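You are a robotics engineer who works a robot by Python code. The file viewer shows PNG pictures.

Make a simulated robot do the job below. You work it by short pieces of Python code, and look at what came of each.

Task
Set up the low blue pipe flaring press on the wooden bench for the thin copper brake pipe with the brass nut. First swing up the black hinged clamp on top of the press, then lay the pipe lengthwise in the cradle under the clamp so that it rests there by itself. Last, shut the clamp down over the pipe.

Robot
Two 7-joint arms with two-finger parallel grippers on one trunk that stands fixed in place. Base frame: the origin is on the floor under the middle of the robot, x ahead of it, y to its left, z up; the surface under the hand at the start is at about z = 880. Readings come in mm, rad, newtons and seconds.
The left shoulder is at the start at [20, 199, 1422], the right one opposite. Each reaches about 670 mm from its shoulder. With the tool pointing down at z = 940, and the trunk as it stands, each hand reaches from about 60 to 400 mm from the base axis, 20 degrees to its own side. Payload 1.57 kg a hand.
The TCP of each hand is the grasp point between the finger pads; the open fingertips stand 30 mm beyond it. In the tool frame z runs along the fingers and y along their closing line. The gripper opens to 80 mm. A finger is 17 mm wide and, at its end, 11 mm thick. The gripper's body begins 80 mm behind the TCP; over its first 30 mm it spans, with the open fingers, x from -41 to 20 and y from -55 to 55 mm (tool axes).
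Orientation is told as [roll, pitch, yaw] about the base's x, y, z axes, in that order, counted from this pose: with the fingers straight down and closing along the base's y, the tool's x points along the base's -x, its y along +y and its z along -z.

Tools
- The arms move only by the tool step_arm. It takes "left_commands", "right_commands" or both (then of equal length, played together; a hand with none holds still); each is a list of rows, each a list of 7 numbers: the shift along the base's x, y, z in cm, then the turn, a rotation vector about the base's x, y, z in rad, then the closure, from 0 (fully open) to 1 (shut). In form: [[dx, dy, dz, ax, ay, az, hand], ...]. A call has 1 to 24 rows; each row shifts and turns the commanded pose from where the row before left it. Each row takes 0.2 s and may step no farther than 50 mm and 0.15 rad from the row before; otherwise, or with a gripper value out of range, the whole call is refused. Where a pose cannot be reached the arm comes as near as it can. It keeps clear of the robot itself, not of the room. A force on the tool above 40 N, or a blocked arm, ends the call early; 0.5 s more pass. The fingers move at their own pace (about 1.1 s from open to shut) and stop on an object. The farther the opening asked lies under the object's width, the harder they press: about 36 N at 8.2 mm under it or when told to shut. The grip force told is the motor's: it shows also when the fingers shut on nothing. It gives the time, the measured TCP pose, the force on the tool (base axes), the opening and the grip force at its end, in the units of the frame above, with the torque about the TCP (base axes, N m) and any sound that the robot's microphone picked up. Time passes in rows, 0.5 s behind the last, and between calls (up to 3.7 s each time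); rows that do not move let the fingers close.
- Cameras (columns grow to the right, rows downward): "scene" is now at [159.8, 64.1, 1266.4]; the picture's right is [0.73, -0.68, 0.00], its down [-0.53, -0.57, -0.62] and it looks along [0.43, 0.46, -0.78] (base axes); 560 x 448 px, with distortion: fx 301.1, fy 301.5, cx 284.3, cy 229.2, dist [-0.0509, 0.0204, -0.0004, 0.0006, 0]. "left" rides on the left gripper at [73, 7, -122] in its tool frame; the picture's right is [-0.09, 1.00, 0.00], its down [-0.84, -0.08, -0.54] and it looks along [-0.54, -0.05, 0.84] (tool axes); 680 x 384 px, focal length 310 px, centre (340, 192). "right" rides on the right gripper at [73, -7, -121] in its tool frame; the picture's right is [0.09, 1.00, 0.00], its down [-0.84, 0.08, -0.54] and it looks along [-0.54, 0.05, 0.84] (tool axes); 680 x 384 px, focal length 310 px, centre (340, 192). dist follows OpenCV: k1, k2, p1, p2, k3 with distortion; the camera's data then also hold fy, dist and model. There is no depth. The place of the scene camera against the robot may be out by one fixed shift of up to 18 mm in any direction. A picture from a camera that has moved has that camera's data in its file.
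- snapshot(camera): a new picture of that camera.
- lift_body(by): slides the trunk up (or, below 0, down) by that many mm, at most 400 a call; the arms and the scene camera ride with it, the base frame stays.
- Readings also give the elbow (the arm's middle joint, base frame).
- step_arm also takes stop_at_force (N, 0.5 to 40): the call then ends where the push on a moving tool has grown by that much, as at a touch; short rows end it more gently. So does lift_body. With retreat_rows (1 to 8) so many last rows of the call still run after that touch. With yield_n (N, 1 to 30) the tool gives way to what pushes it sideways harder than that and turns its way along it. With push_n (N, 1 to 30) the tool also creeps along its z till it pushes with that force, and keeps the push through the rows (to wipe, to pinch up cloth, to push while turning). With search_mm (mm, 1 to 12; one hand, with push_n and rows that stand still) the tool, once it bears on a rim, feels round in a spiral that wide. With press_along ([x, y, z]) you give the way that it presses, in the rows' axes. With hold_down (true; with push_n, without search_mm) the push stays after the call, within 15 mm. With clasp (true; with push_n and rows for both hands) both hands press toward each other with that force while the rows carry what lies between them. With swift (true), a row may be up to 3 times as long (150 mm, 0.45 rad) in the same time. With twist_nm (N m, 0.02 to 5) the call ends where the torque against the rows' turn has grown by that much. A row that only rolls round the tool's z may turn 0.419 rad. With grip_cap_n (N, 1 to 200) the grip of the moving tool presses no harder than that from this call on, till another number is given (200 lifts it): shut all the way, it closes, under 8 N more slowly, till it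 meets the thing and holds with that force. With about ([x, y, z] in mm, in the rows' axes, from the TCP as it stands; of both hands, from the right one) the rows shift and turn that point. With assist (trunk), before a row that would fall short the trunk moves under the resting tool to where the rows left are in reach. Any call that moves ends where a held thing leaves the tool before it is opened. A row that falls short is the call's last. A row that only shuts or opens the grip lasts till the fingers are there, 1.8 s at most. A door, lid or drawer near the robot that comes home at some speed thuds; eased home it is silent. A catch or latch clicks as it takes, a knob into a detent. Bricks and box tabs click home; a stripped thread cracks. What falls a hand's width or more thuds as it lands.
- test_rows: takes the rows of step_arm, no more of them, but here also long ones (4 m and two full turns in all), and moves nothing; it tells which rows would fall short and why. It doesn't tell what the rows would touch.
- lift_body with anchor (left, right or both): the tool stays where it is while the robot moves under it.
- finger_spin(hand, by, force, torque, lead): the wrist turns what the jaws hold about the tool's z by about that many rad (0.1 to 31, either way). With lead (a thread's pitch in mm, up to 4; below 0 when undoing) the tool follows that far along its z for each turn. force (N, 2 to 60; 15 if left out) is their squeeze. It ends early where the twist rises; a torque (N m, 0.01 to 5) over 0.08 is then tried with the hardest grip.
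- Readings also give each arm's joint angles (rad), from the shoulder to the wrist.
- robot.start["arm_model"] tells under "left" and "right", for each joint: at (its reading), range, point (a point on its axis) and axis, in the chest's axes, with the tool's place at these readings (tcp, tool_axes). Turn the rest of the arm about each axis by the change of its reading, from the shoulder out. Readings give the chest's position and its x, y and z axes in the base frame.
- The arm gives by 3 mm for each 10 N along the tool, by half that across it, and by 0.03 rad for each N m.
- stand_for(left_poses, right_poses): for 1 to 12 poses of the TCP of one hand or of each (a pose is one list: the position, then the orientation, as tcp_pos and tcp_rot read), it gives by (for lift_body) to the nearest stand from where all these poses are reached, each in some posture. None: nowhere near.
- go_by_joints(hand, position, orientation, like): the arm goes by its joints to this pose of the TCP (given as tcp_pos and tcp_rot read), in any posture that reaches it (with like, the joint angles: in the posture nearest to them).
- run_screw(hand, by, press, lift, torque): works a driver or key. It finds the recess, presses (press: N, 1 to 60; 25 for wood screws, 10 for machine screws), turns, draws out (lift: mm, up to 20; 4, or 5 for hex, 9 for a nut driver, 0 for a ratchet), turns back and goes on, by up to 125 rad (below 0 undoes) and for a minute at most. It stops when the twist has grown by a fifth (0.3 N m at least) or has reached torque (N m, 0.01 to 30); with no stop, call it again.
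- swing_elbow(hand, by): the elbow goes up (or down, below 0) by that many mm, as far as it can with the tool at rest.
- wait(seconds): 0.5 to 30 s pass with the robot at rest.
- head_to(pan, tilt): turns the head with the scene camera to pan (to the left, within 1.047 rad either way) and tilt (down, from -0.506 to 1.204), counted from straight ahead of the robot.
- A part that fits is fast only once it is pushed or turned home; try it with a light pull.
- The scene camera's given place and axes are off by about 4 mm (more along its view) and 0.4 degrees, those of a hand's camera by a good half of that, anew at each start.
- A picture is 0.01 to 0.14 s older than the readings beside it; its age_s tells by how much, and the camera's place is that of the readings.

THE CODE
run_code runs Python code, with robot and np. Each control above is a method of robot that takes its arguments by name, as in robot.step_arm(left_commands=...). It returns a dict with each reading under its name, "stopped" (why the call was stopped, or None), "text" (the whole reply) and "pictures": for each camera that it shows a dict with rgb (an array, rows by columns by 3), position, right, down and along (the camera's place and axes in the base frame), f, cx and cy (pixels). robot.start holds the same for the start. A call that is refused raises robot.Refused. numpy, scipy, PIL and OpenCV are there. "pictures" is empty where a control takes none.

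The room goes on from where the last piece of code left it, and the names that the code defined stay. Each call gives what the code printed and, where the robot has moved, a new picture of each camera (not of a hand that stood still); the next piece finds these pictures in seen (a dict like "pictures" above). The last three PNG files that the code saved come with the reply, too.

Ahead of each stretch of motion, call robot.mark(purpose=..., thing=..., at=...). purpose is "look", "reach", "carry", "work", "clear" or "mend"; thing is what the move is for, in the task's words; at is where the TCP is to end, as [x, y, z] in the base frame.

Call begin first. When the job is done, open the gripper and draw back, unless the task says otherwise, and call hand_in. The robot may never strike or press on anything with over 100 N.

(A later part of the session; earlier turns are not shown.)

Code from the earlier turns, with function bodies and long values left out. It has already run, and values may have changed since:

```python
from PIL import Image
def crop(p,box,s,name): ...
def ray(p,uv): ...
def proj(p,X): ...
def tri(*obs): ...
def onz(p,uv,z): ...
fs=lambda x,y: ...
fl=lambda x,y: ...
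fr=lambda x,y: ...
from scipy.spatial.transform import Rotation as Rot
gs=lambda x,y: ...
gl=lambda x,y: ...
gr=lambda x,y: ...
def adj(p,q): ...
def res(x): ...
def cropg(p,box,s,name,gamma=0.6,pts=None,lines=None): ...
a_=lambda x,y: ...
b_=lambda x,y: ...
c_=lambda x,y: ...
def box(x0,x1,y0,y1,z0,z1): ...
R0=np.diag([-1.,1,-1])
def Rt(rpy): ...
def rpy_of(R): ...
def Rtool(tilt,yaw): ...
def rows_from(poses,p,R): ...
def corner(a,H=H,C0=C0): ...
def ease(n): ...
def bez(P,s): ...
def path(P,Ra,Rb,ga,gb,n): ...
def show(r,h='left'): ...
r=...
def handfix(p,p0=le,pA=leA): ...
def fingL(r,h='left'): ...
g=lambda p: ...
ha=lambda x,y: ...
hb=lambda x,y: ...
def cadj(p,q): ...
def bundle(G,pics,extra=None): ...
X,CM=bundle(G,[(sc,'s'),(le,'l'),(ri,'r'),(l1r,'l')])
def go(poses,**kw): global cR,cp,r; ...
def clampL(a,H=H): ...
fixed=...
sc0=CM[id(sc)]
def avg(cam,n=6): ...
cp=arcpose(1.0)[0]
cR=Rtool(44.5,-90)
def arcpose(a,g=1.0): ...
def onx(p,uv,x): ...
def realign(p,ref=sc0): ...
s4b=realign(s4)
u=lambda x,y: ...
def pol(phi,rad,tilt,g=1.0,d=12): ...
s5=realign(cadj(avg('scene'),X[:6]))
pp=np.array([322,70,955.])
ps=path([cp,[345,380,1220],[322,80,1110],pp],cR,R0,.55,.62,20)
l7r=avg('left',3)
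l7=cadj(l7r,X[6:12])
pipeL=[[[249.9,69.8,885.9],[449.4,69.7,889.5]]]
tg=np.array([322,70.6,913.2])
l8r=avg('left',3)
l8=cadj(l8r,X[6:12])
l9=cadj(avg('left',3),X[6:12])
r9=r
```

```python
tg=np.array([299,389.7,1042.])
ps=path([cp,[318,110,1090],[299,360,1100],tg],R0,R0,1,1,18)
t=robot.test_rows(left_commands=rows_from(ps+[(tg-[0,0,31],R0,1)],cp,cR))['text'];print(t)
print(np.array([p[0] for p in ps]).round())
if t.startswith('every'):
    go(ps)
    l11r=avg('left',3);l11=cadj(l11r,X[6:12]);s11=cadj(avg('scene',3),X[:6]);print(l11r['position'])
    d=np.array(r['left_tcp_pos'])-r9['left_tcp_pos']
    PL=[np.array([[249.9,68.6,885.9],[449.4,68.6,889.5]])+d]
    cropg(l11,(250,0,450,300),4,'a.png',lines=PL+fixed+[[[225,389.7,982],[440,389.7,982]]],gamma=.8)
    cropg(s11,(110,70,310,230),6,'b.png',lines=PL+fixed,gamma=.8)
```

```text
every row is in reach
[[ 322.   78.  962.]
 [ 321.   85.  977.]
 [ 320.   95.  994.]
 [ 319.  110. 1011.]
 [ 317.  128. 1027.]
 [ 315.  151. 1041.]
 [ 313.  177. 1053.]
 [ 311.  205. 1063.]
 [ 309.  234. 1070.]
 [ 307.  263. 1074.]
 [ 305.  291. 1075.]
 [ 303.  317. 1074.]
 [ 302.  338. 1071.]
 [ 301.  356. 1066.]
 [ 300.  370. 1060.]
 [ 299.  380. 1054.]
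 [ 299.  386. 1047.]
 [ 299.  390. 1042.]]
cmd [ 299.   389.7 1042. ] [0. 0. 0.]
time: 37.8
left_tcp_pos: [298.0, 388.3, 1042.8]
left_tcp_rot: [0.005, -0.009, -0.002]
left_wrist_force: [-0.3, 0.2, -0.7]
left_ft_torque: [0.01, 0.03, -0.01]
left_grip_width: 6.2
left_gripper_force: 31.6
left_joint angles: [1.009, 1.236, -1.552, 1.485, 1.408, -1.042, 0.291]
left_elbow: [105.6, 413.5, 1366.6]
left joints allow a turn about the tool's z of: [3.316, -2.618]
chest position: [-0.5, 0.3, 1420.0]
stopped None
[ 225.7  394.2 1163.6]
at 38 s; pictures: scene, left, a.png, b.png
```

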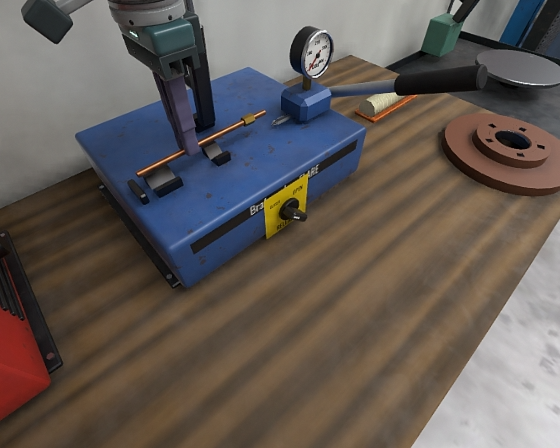

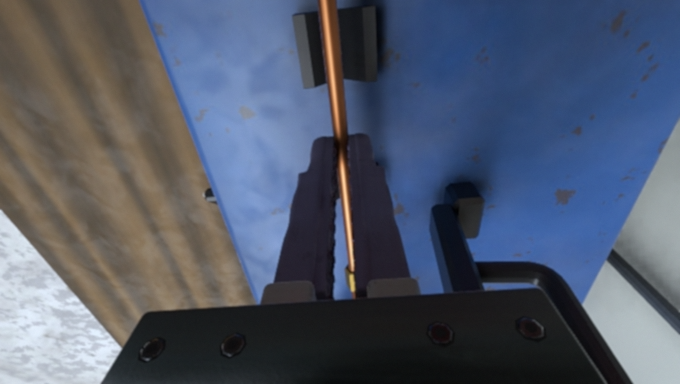

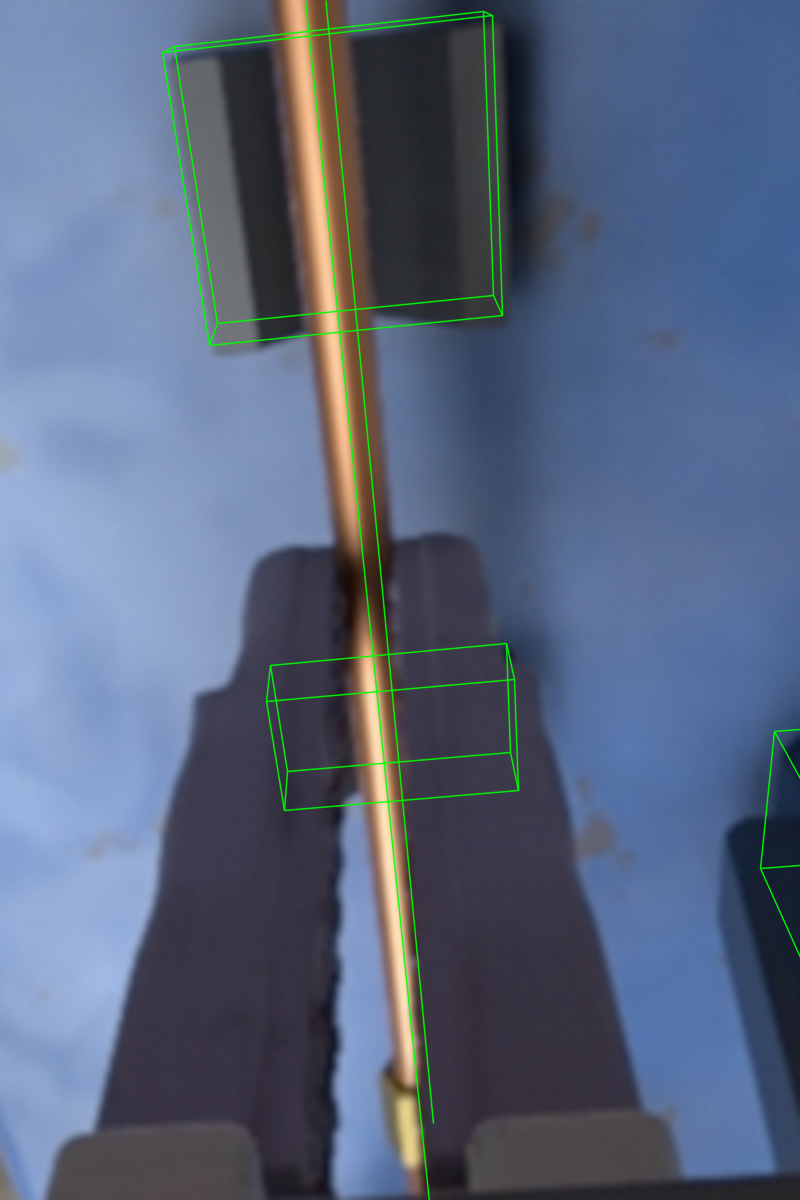

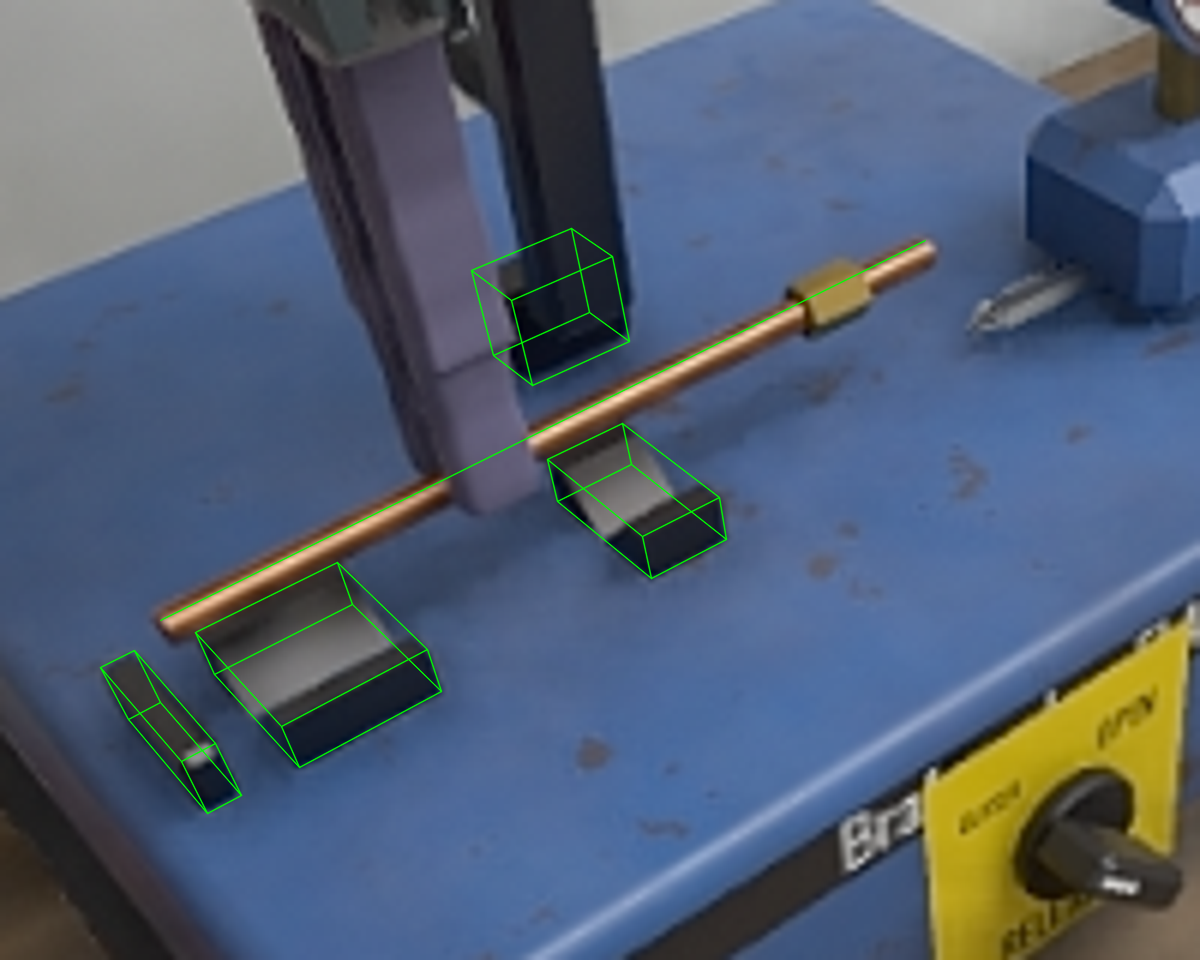

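```python
Rp=Rot.from_euler('xyz',[0,0.004,0.003]).as_matrix()@R0
tg=np.array([300.3,391.6,1011.6])
robot.mark(purpose='carry',thing='copper brake pipe',at=[float(v) for v in tg])
ps=path([cp,[300.3,391.6,1030],[300.3,391.6,1017]],R0,Rp,1,1,7)+[([300.3,391.6,z],Rp,1) for z in (1015.6,1014.4,1013.4,1012.4,1011.6)]
go(ps,stop_at_force=4)
l12r=avg('left',3);l12=cadj(l12r,X[6:12]);s12=cadj(avg('scene',3),X[:6]);print(l12r['position'])
PL=[[[227,389.7,986.5],[427,389.7,988.5]]]
cropg(l12,(250,0,450,300),4,'a.png',gamma=.7)
cropg(s12,(110,70,310,230),6,'b.png',lines=PL,gamma=.8)
```

```text
cmd [ 300.3  391.6 1011.6] [0.    0.004 0.003]
time: 41.0
left_tcp_pos: [300.5, 390.8, 1014.9]
left_tcp_rot: [-0.001, -0.003, 0.0]
left_wrist_force: [0.5, 1.2, 0.6]
left_ft_torque: [0.04, -0.07, 0.05]
left_grip_width: 6.2
left_gripper_force: 31.5
left_joint angles: [0.997, 1.157, -1.632, 1.354, 1.45, -0.948, 0.244]
left_elbow: [123.0, 408.0, 1354.8]
left joints allow a turn about the tool's z of: [3.142, -2.793]
chest position: [-0.5, 0.4, 1420.4]
stopped in row 12 (left hand): the force on the tool changed by as much as was asked; the commanded pose now lies on the row's line, as far along as the tool got
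stopped stopped in row 12 (left hand): the force on the tool changed by as much as was asked; the commanded pose now lies on the row's line, as far along as the tool got
[ 226.2  396.5 1135.8]
at 41 s; pictures: scene, left, a.png, b.png
```

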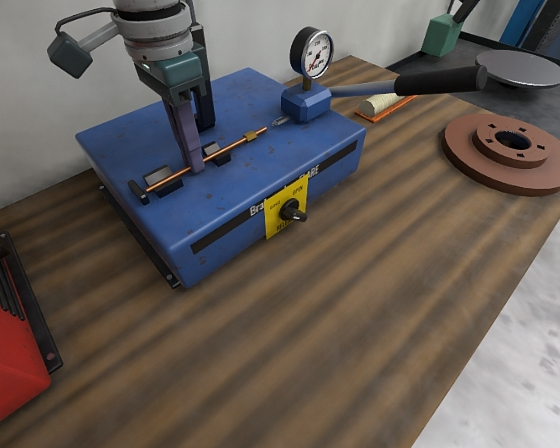

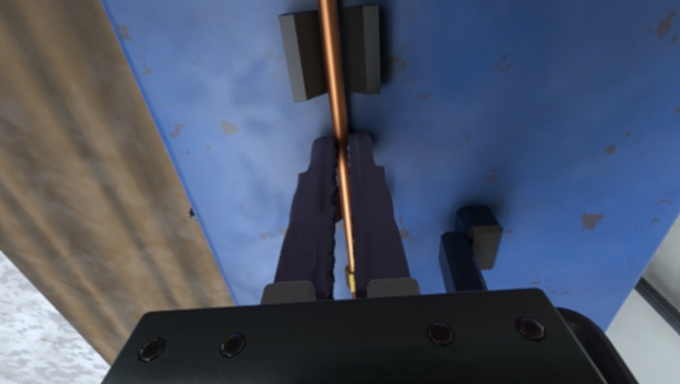

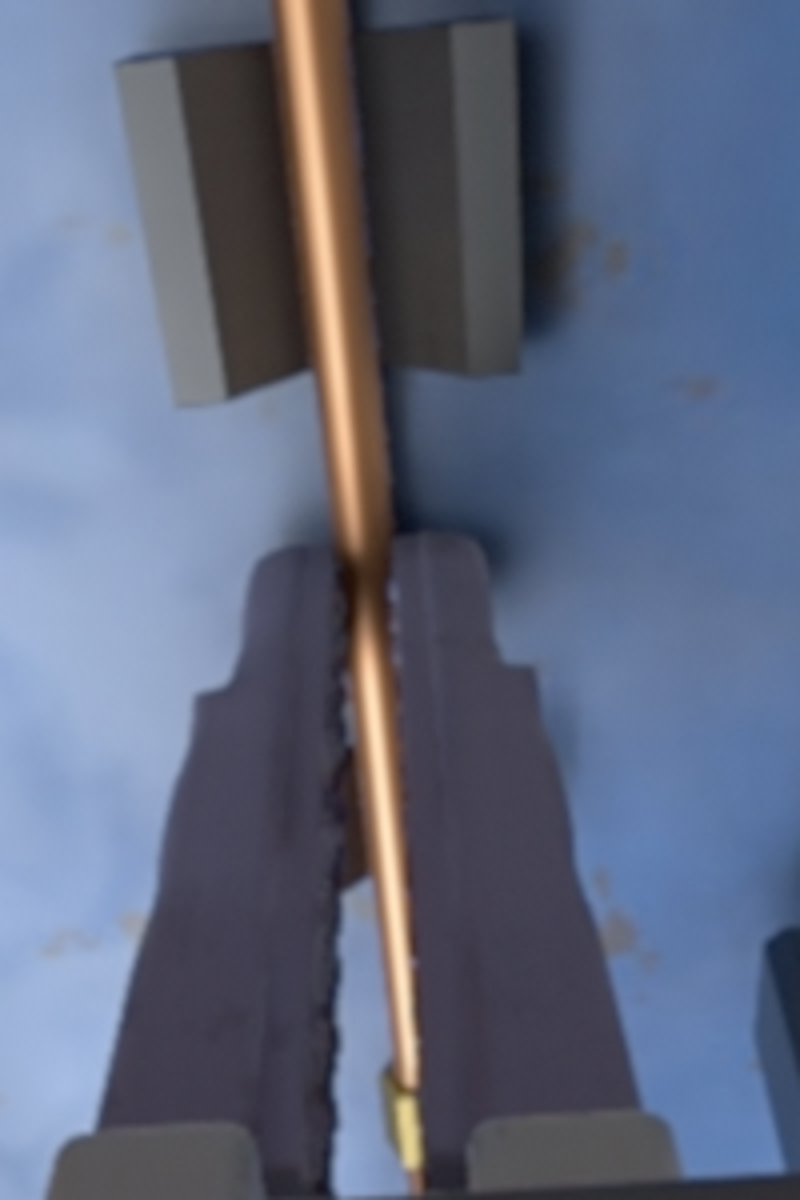

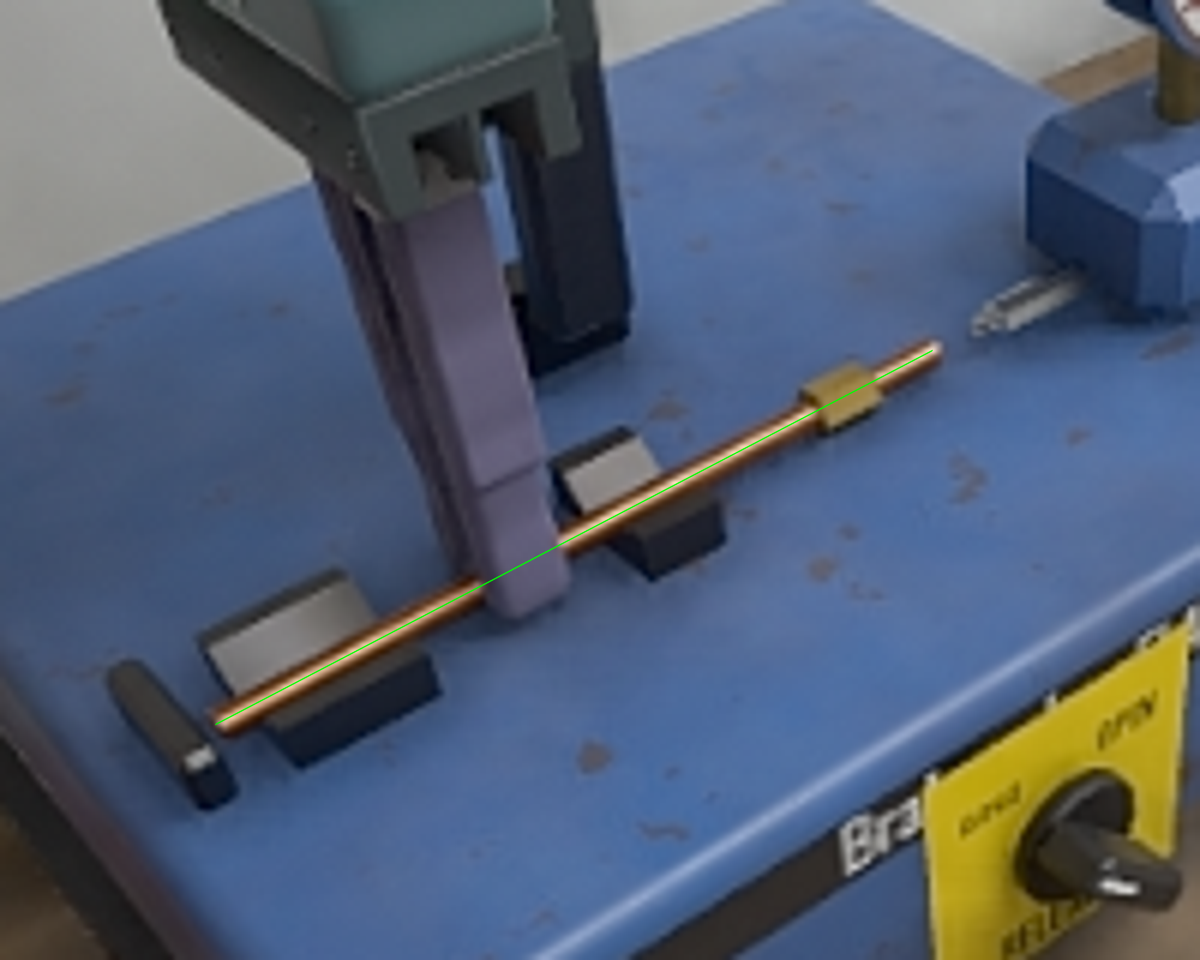

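```python
cp=np.array([300.3,391.6,1014.3])
up=np.array([300.3,393,1075.])
robot.mark(purpose='clear',thing='copper brake pipe',at=[float(v) for v in up])
go([(cp,cR,.72)]+path([cp,up],cR,cR,.72,.6,6))
l13r=avg('left',3);l13=cadj(l13r,X[6:12]);s13=cadj(avg('scene',3),X[:6]);print(l13r['position'])
cropg(l13,(280,0,580,300),4,'a.png',gamma=.7,lines=clampL(85,np.array([361.5,447,998.])))
cropg(s13,(110,70,310,230),6,'b.png',gamma=.8)
```

```text
cmd [ 300.3  393.  1075. ] [0.    0.004 0.003]
time: 43.2
left_tcp_pos: [298.8, 391.4, 1074.9]
left_tcp_rot: [0.002, -0.007, 0.001]
left_wrist_force: [0.0, -0.1, 0.4]
left_ft_torque: [-0.01, 0.01, -0.01]
left_grip_width: 31.2
left_gripper_force: 0.1
left_joint angles: [1.108, 1.299, -1.564, 1.56, 1.438, -1.126, 0.291]
left_elbow: [101.4, 424.4, 1381.2]
left joints allow a turn about the tool's z of: [3.142, -2.618]
chest position: [-0.5, 0.3, 1420.5]
stopped None
[ 226.3  396.5 1194.9]
at 43 s; pictures: scene, left, a.png, b.png
```

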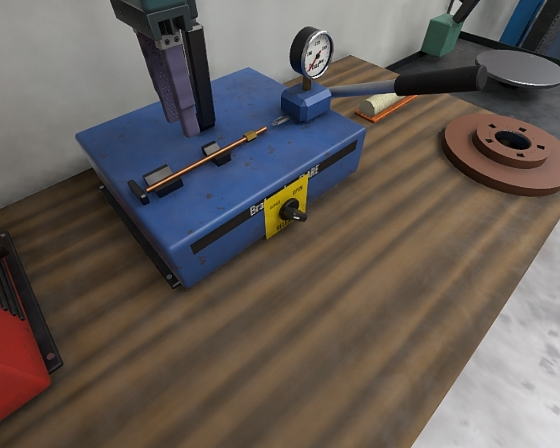

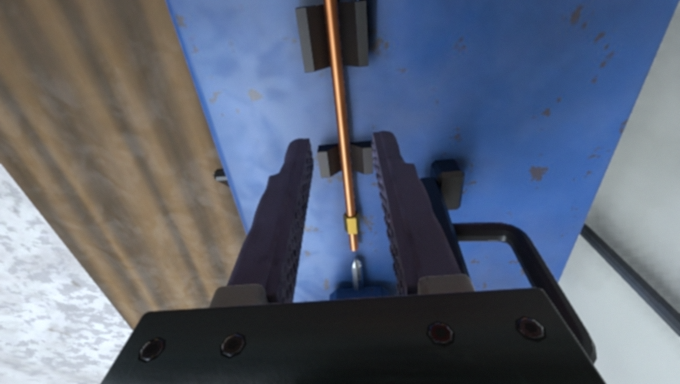

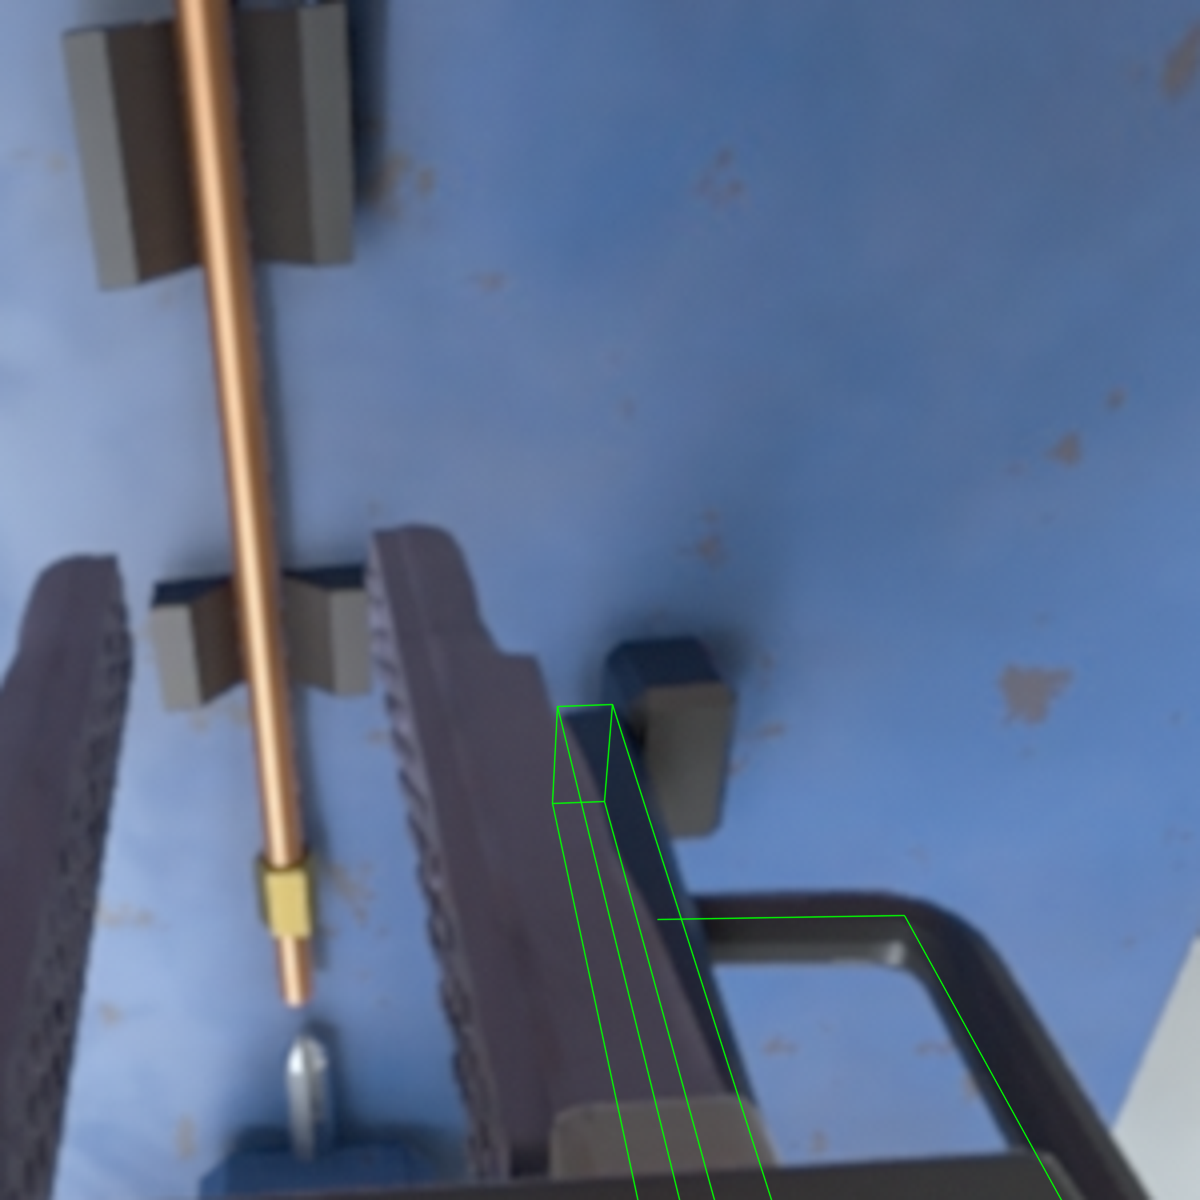

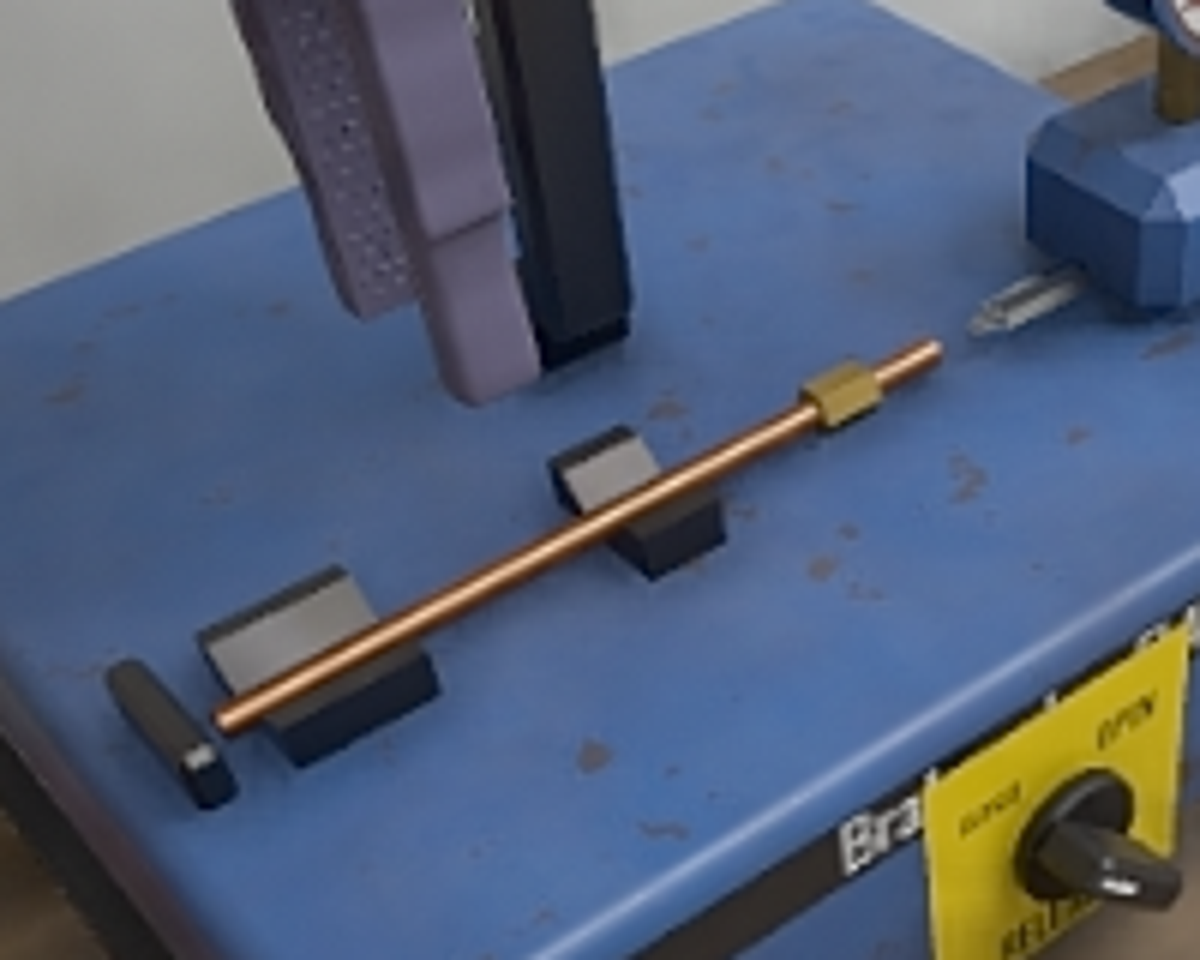

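```python
v=lambda x,y:(130+x/7-.5,y/7-.5)
s6u=s5
print('closed end-face bottom',onx(sc0,a_(787,765),352.5),onx(sc0,a_(897,705),370.5))
print('closed end-face top',onx(sc0,a_(785,714),352.5),onx(sc0,a_(895,655),370.5))
print('mid end-face bottom',onx(s4b,u(445,342),352.5),onx(s4b,u(533,305),370.5))
print('mid end-face top',onx(s4b,u(417,290),352.5),onx(s4b,u(505,255),370.5))
print('open end-face bottom',onx(s6u,v(396,196),352.5),onx(s6u,v(495,170),370.5))
print('open bevel low',onx(s6u,v(412,223),352.5),onx(s6u,v(505,197),370.5))
print('open rear bottom',onx(s6u,v(515,892),352.5),onx(s6u,v(590,858),370.5))
k=lambda x,y:(280+x/4-.5,y/4-.5)
print('open rear post',onx(l13,k(720,928),361.5),onx(l13,k(880,928),361.5),'bar',onx(l13,k(985,1020),361.5),onx(l13,k(1060,1145),361.5))
Rq=Rtool(12,-90)
pre=np.array([362.3,477,1137])-45*Rq[:,2]
ps=path([cp,[298,395,1170],[335,440,1205],pre],cR,Rq,.6,.55,16)
print(np.array([p[0] for p in ps]).round())
print(robot.test_rows(left_commands=rows_from(ps,cp,cR))['text'])
```

```text
closed end-face bottom [352.5 315.4 992.6] [370.5 314.1 993.4]
closed end-face top [ 352.5  315.  1001.3] [ 370.5  314.1 1001.7]
mid end-face bottom [ 352.5  349.5 1088. ] [ 370.5  349.6 1088.2]
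mid end-face top [ 352.5  355.7 1094.3] [ 370.5  356.2 1094.2]
open end-face bottom [ 352.5  431.8 1131.5] [ 370.5  430.1 1131.9]
open bevel low [ 352.5  428.2 1128.4] [ 370.5  428.4 1128.2]
open rear bottom [352.5 445.  996.1] [370.5 442.5 997.8]
open rear post [ 361.5  458.2 1048.5] [ 361.5  481.5 1051.1] bar [ 361.5  487.2 1071.3] [ 361.5  485.8 1092.9]
[[ 300.  393. 1085.]
 [ 301.  394. 1098.]
 [ 302.  396. 1111.]
 [ 303.  399. 1125.]
 [ 306.  403. 1139.]
 [ 310.  408. 1152.]
 [ 315.  414. 1163.]
 [ 320.  421. 1173.]
 [ 326.  428. 1180.]
 [ 333.  435. 1185.]
 [ 339.  442. 1187.]
 [ 345.  449. 1188.]
 [ 350.  455. 1188.]
 [ 355.  460. 1186.]
 [ 359.  465. 1183.]
 [ 362.  468. 1181.]]
every row is in reach
at 43 s; pictures: scene
```

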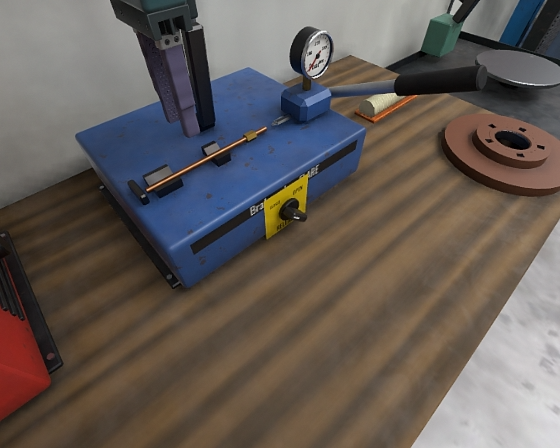

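```python
H=np.array([362.3,449.5,998.2])
gp,Rq,_=pol(102.6,131.5,12)
pre=gp-42*Rq[:,2]
robot.mark(purpose='reach',thing='black hinged clamp',at=[float(v) for v in gp])
ps=path([cp,[298,395,1170],[345,455,1212],pre],cR,Rq,.6,.55,16)+path([pre,gp],Rq,Rq,.55,.66,5)
go(ps)
l14r=avg('left',3);l14=cadj(l14r,X[6:12]);s14=cadj(avg('scene',3),X[:6]);print(l14r['position'])
cropg(s14,(130,0,260,150),7,'a.png',lines=fingL(r))
cropg(l14,(260,40,420,300),4,'b.png')
```

```text
cmd [ 362.3  475.7 1138.3] [ 0.     0.209 -1.571]
time: 47.8
left_tcp_pos: [361.9, 474.4, 1136.3]
left_tcp_rot: [-0.003, 0.201, -1.57]
left_wrist_force: [0.1, -0.3, -0.3]
left_ft_torque: [0.01, 0.0, -0.01]
left_grip_width: 28.0
left_gripper_force: 0.0
left_joint angles: [1.3, 1.101, -1.499, 1.073, 1.34, -1.365, -1.557]
left_elbow: [147.9, 399.9, 1388.5]
left joints allow a turn about the tool's z of: [1.396, -4.538]
chest position: [0.1, -0.4, 1423.1]
stopped None
[ 368.6  520.3 1270.3]
at 48 s; pictures: scene, left, a.png, b.png
```

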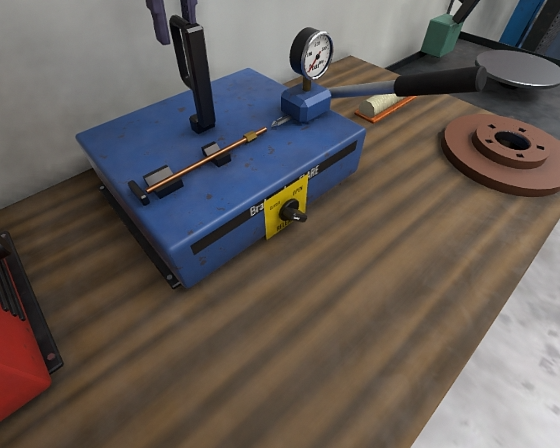

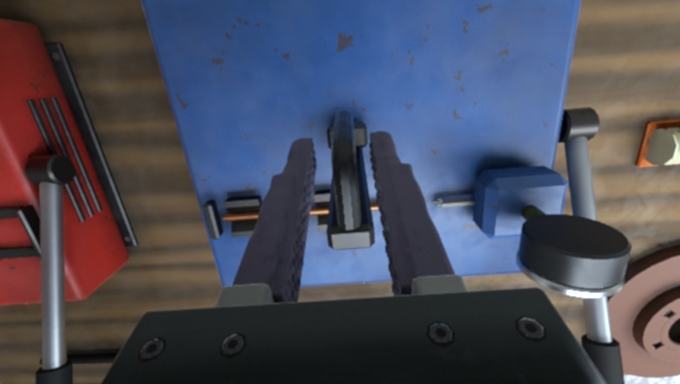

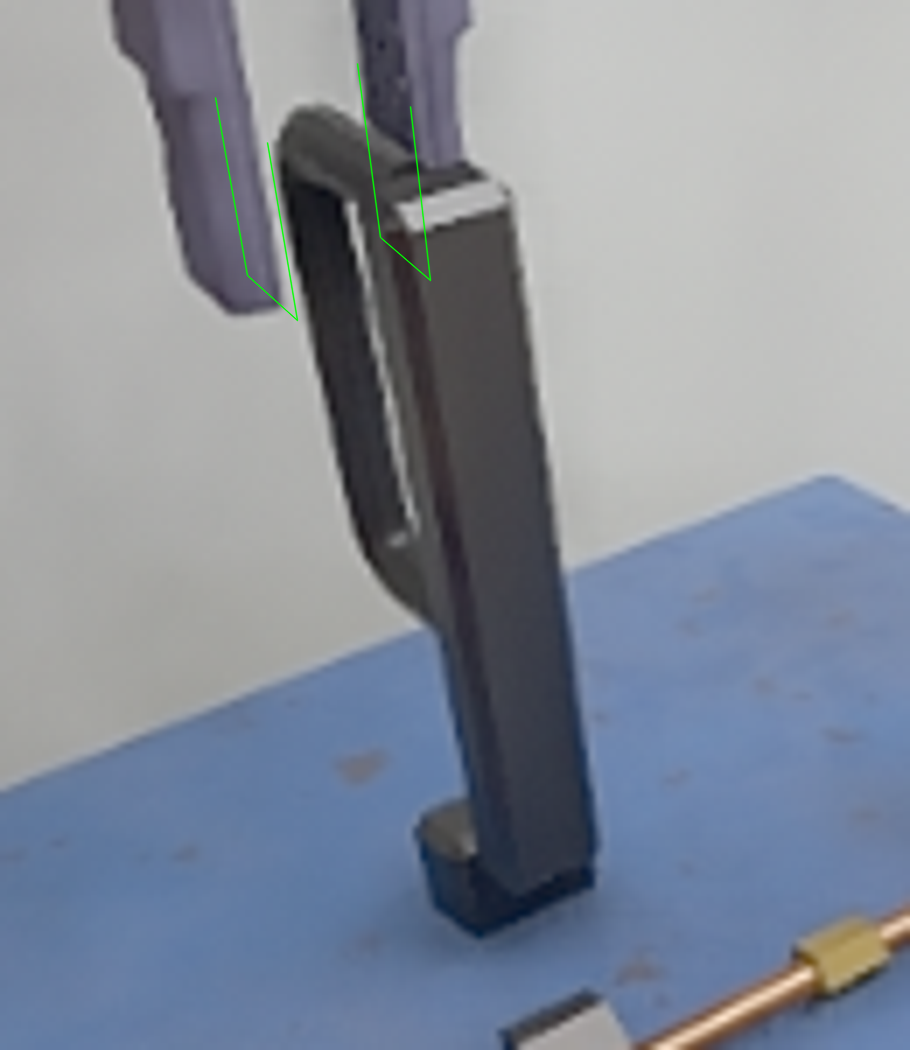

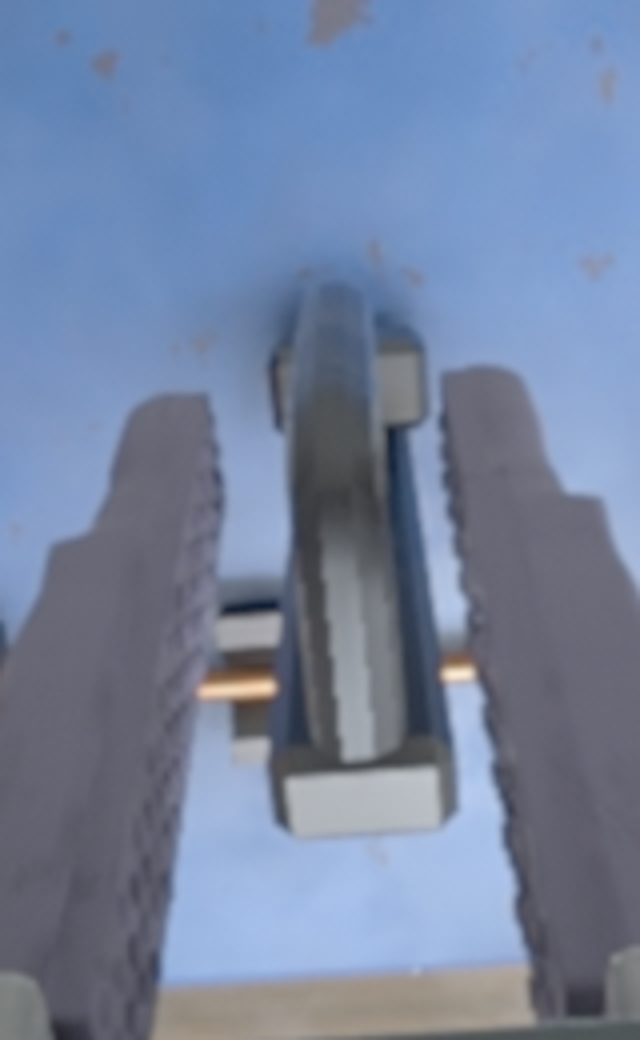

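```python
H[0]=362.6
def cl(phi,rad=130.5): return pol(phi,np.interp(phi,[90,102.6],[rad,131.5]),np.interp(phi,[18,102.6],[47,12]))
robot.mark(purpose='work',thing='black hinged clamp',at=[float(v) for v in cl(18)[0]])
ps=[cl(102.6)]*4+[cl(102.6-s_*54.6) for s_ in ease(18)]
go(ps,grip_cap_n=200)
l15=cadj(avg('left',3),X[6:12]);s15=cadj(avg('scene',3),X[:6])
cropg(s15,(170,40,300,180),7,'a.png',lines=clampL(31,H)+fingL(r))
def state(r):
    R=Rt(r['left_tcp_rot']);g=np.array(r['left_tcp_pos'])+12*R[:,2]-H;e=g[1:]/np.linalg.norm(g[1:]);f=np.array(r['left_wrist_force'])[1:]
    print('rad',np.linalg.norm(g[1:]).round(1),'phi',np.degrees(np.arctan2(g[2],-g[1])).round(1),'Frad',(f@e).round(1),'Ftan(open +)',(f@[e[1],-e[0]]).round(1))
state(r)
```

```text
cmd [ 362.6  355.4 1105.1] [ 0.     0.604 -1.571]
time: 53.2
left_tcp_pos: [362.5, 356.4, 1106.2]
left_tcp_rot: [0.004, 0.61, -1.567]
left_wrist_force: [1.1, 2.6, 6.0]
left_ft_torque: [0.3, 0.02, -0.06]
left_grip_width: 12.0
left_gripper_force: 35.9
left_joint angles: [1.255, 0.808, -1.696, 1.499, 0.93, -1.639, -0.759]
left_elbow: [195.2, 356.9, 1364.0]
left joints allow a turn about the tool's z of: [2.269, -5.061]
chest position: [0.3, -0.0, 1423.1]
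stopped None
rad 130.7 phi 48.7 Frad 2.8 Ftan(open +) 5.9
at 53 s; pictures: scene, left, a.png
```

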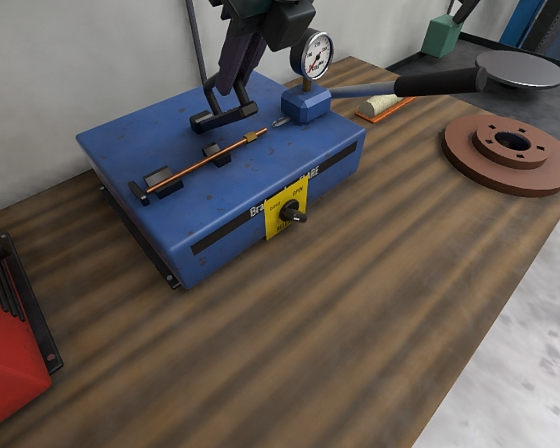

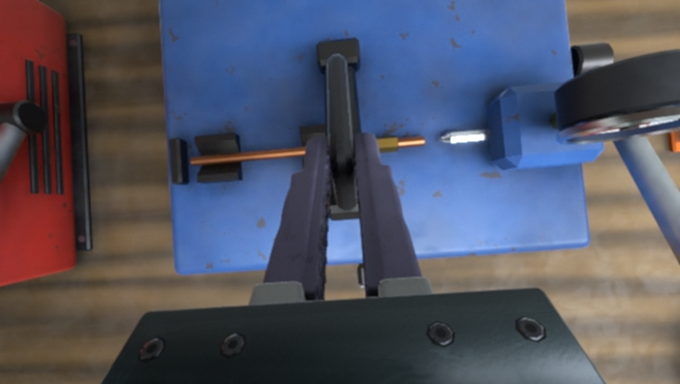

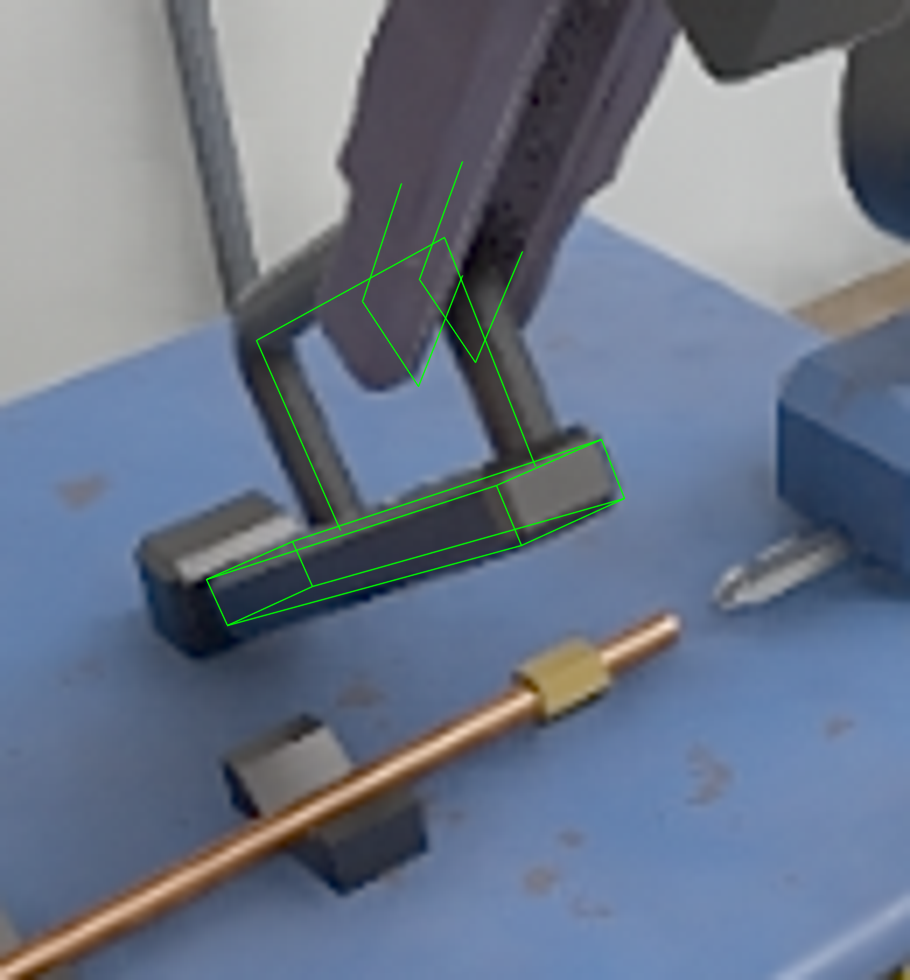

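```python
go([cl(p,131) for p in [46.5,44,41,38,35,32,29.5,27.3,25.4,23.8,22.4,21.2,20.2,19.3,18.5,17.8,17.2,16.7,16.7,16.7]])
state(r)
l16=cadj(avg('left',3),X[6:12]);s16=realign(cadj(avg('scene',3),X[:6]))
cropg(s16,(225,125,285,180),14,'a.png',lines=clampL(0))
cropg(s16,(110,70,310,230),6,'b.png',gamma=.7)
```

```text
cmd [ 362.6  315.2 1044. ] [ 0.     0.82  -1.571]
time: 57.3
left_tcp_pos: [363.0, 311.8, 1043.1]
left_tcp_rot: [0.002, 0.823, -1.571]
left_wrist_force: [-0.6, -3.2, 1.9]
left_mean force: [-0.12, -3.29, 2.12]
left_ft_torque: [0.26, 0.01, -0.06]
left_grip_width: 12.0
left_gripper_force: 36.4
left_joint angles: [1.082, 0.426, -1.796, 1.119, 0.785, -1.66, -0.618]
left_elbow: [220.0, 275.7, 1311.0]
left joints allow a turn about the tool's z of: [2.443, -4.538]
chest position: [0.1, -0.6, 1423.2]
stopped None
rad 134.0 phi 15.9 Frad 3.6 Ftan(open +) 1.0
realign [ 1.295  3.028 -3.495] 52.1
at 57 s; pictures: scene, left, a.png, b.png
```

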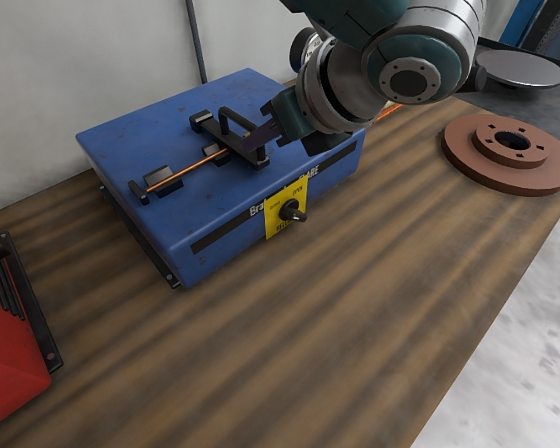

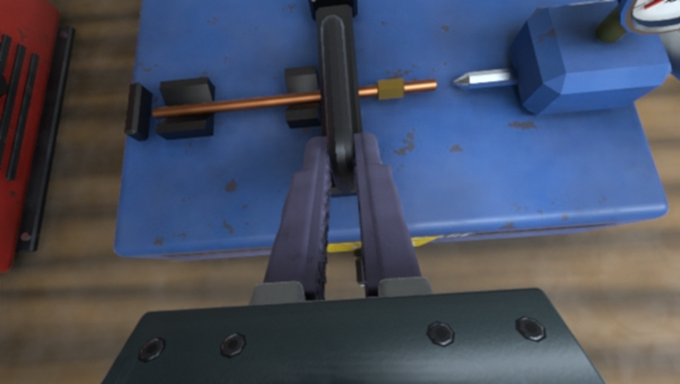

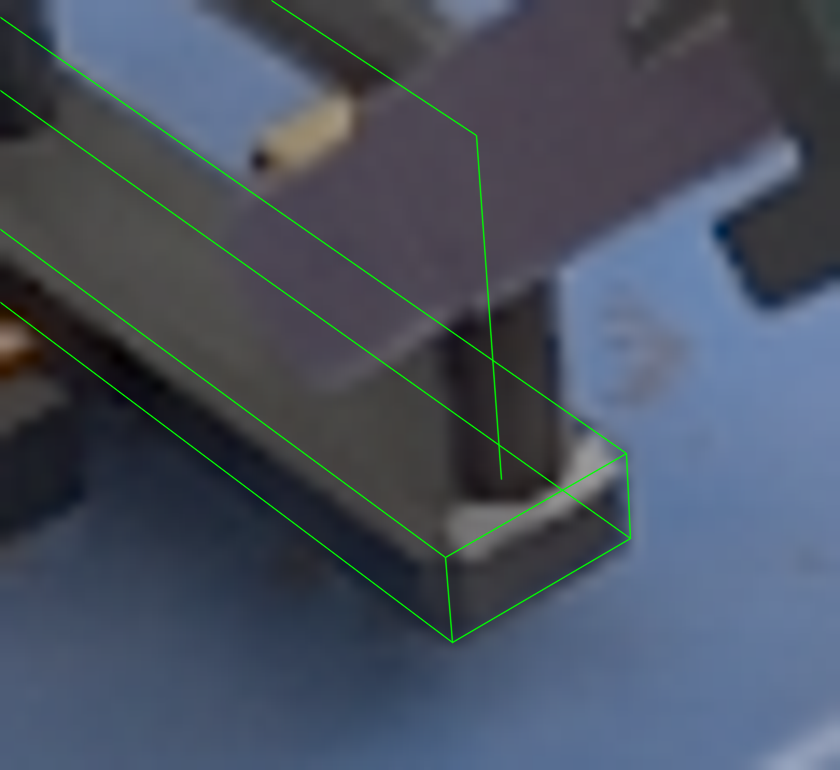

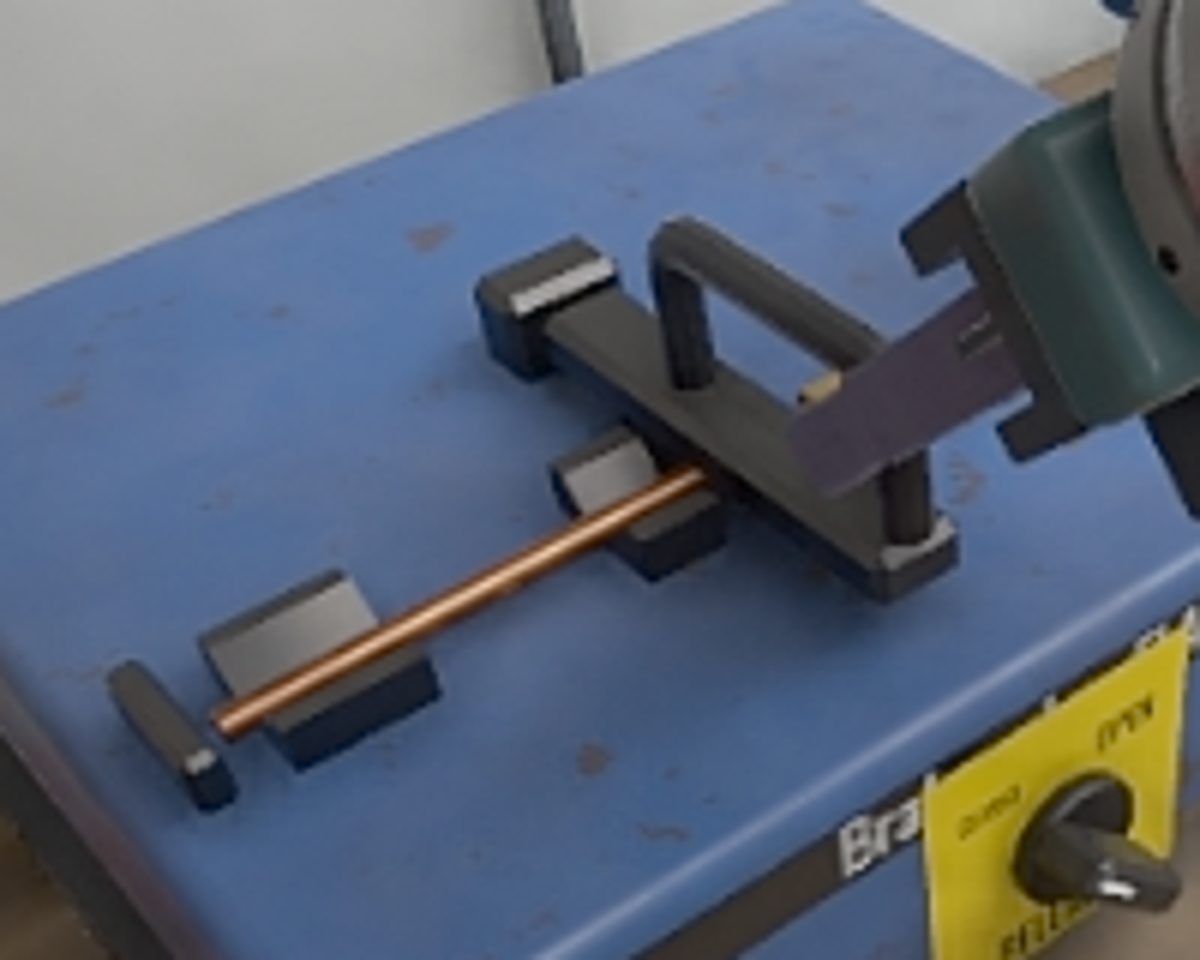

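```python
robot.mark(purpose='work',thing='black hinged clamp',at=[float(v) for v in cl(14.3,132)[0]])
go([cl(p,132) for p in [16.3,15.9,15.5,15.1,14.7,14.3,14.3,14.3]],stop_at_force=14)
state(r)
s17=cadj(avg('scene',3),X[:6])
cropg(s17,(225,125,285,180),14,'a.png',lines=clampL(0))
```

```text
cmd [ 362.6  312.8 1039. ] [ 0.     0.82  -1.571]
time: 59.1
left_tcp_pos: [361.7, 311.0, 1043.2]
left_tcp_rot: [0.0, 0.828, -1.569]
left_wrist_force: [-2.8, -0.6, 12.9]
left_mean force: [-2.4, -1.29, 13.42]
left_ft_torque: [0.21, 0.02, -0.15]
left_grip_width: 12.0
left_gripper_force: 36.0
left_joint angles: [1.077, 0.417, -1.796, 1.108, 0.784, -1.662, -0.616]
left_elbow: [218.4, 273.0, 1309.1]
left joints allow a turn about the tool's z of: [2.443, -4.538]
chest position: [0.3, -0.1, 1423.2]
heard: click
stopped None
rad 134.8 phi 15.9 Frad 4.1 Ftan(open +) 12.2
at 59 s; pictures: scene, a.png
```

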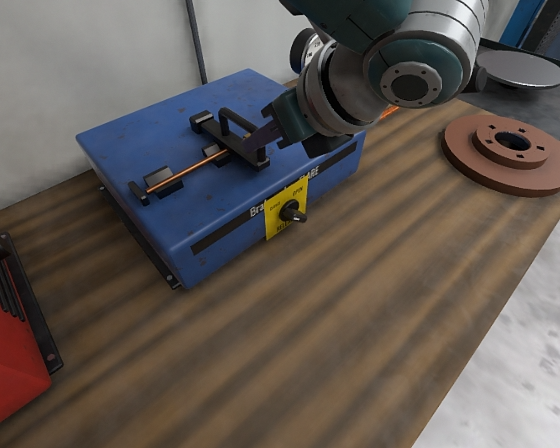

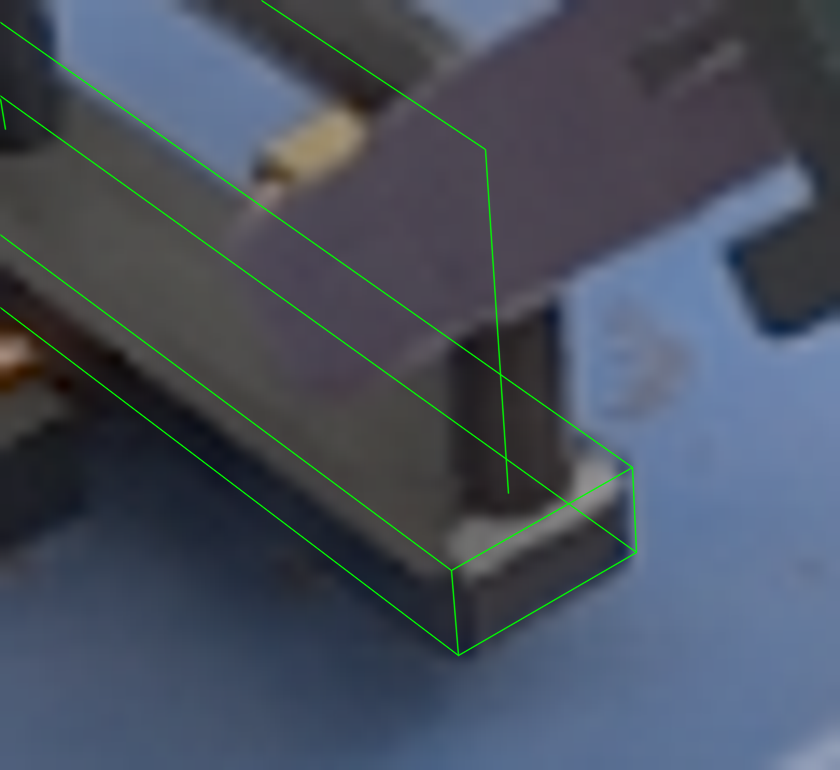

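```python
p1=np.array([362.4,312.2,1042.5]);end=np.array([358,250,1150.])
robot.mark(purpose='clear',thing='black hinged clamp',at=[float(v) for v in end])
go([((cp+p1)/2,cR,1),(p1,cR,1),(p1,cR,.55)]+path([p1,p1-60*cR[:,2],end],cR,Rtool(35,-90),.5,0,10))
l18=cadj(avg('left',3),X[6:12]);s18=cadj(avg('scene',3),X[:6])
cropg(s18,(110,70,350,250),5,'a.png',gamma=.8)
cropg(l18,(170,0,520,150),4,'b.png',gamma=.8)
cropg(s18,(225,125,285,180),14,'c.png',lines=clampL(0))
```

```text
cmd [ 358.  250. 1150.] [ 0.     0.611 -1.571]
time: 62.5
left_tcp_pos: [356.7, 248.3, 1149.5]
left_tcp_rot: [0.001, 0.602, -1.573]
left_wrist_force: [-0.4, -0.2, -0.8]
left_ft_torque: [-0.04, 0.01, -0.04]
left_grip_width: 77.8
left_gripper_force: 0.0
left_joint angles: [1.412, 0.559, -1.754, 1.604, 1.136, -1.843, -0.499]
left_elbow: [230.5, 302.5, 1383.1]
left joints allow a turn about the tool's z of: [2.443, -3.491]
chest position: [-0.6, 1.2, 1420.9]
stopped None
at 63 s; pictures: scene, left, a.png, b.png, c.png
```

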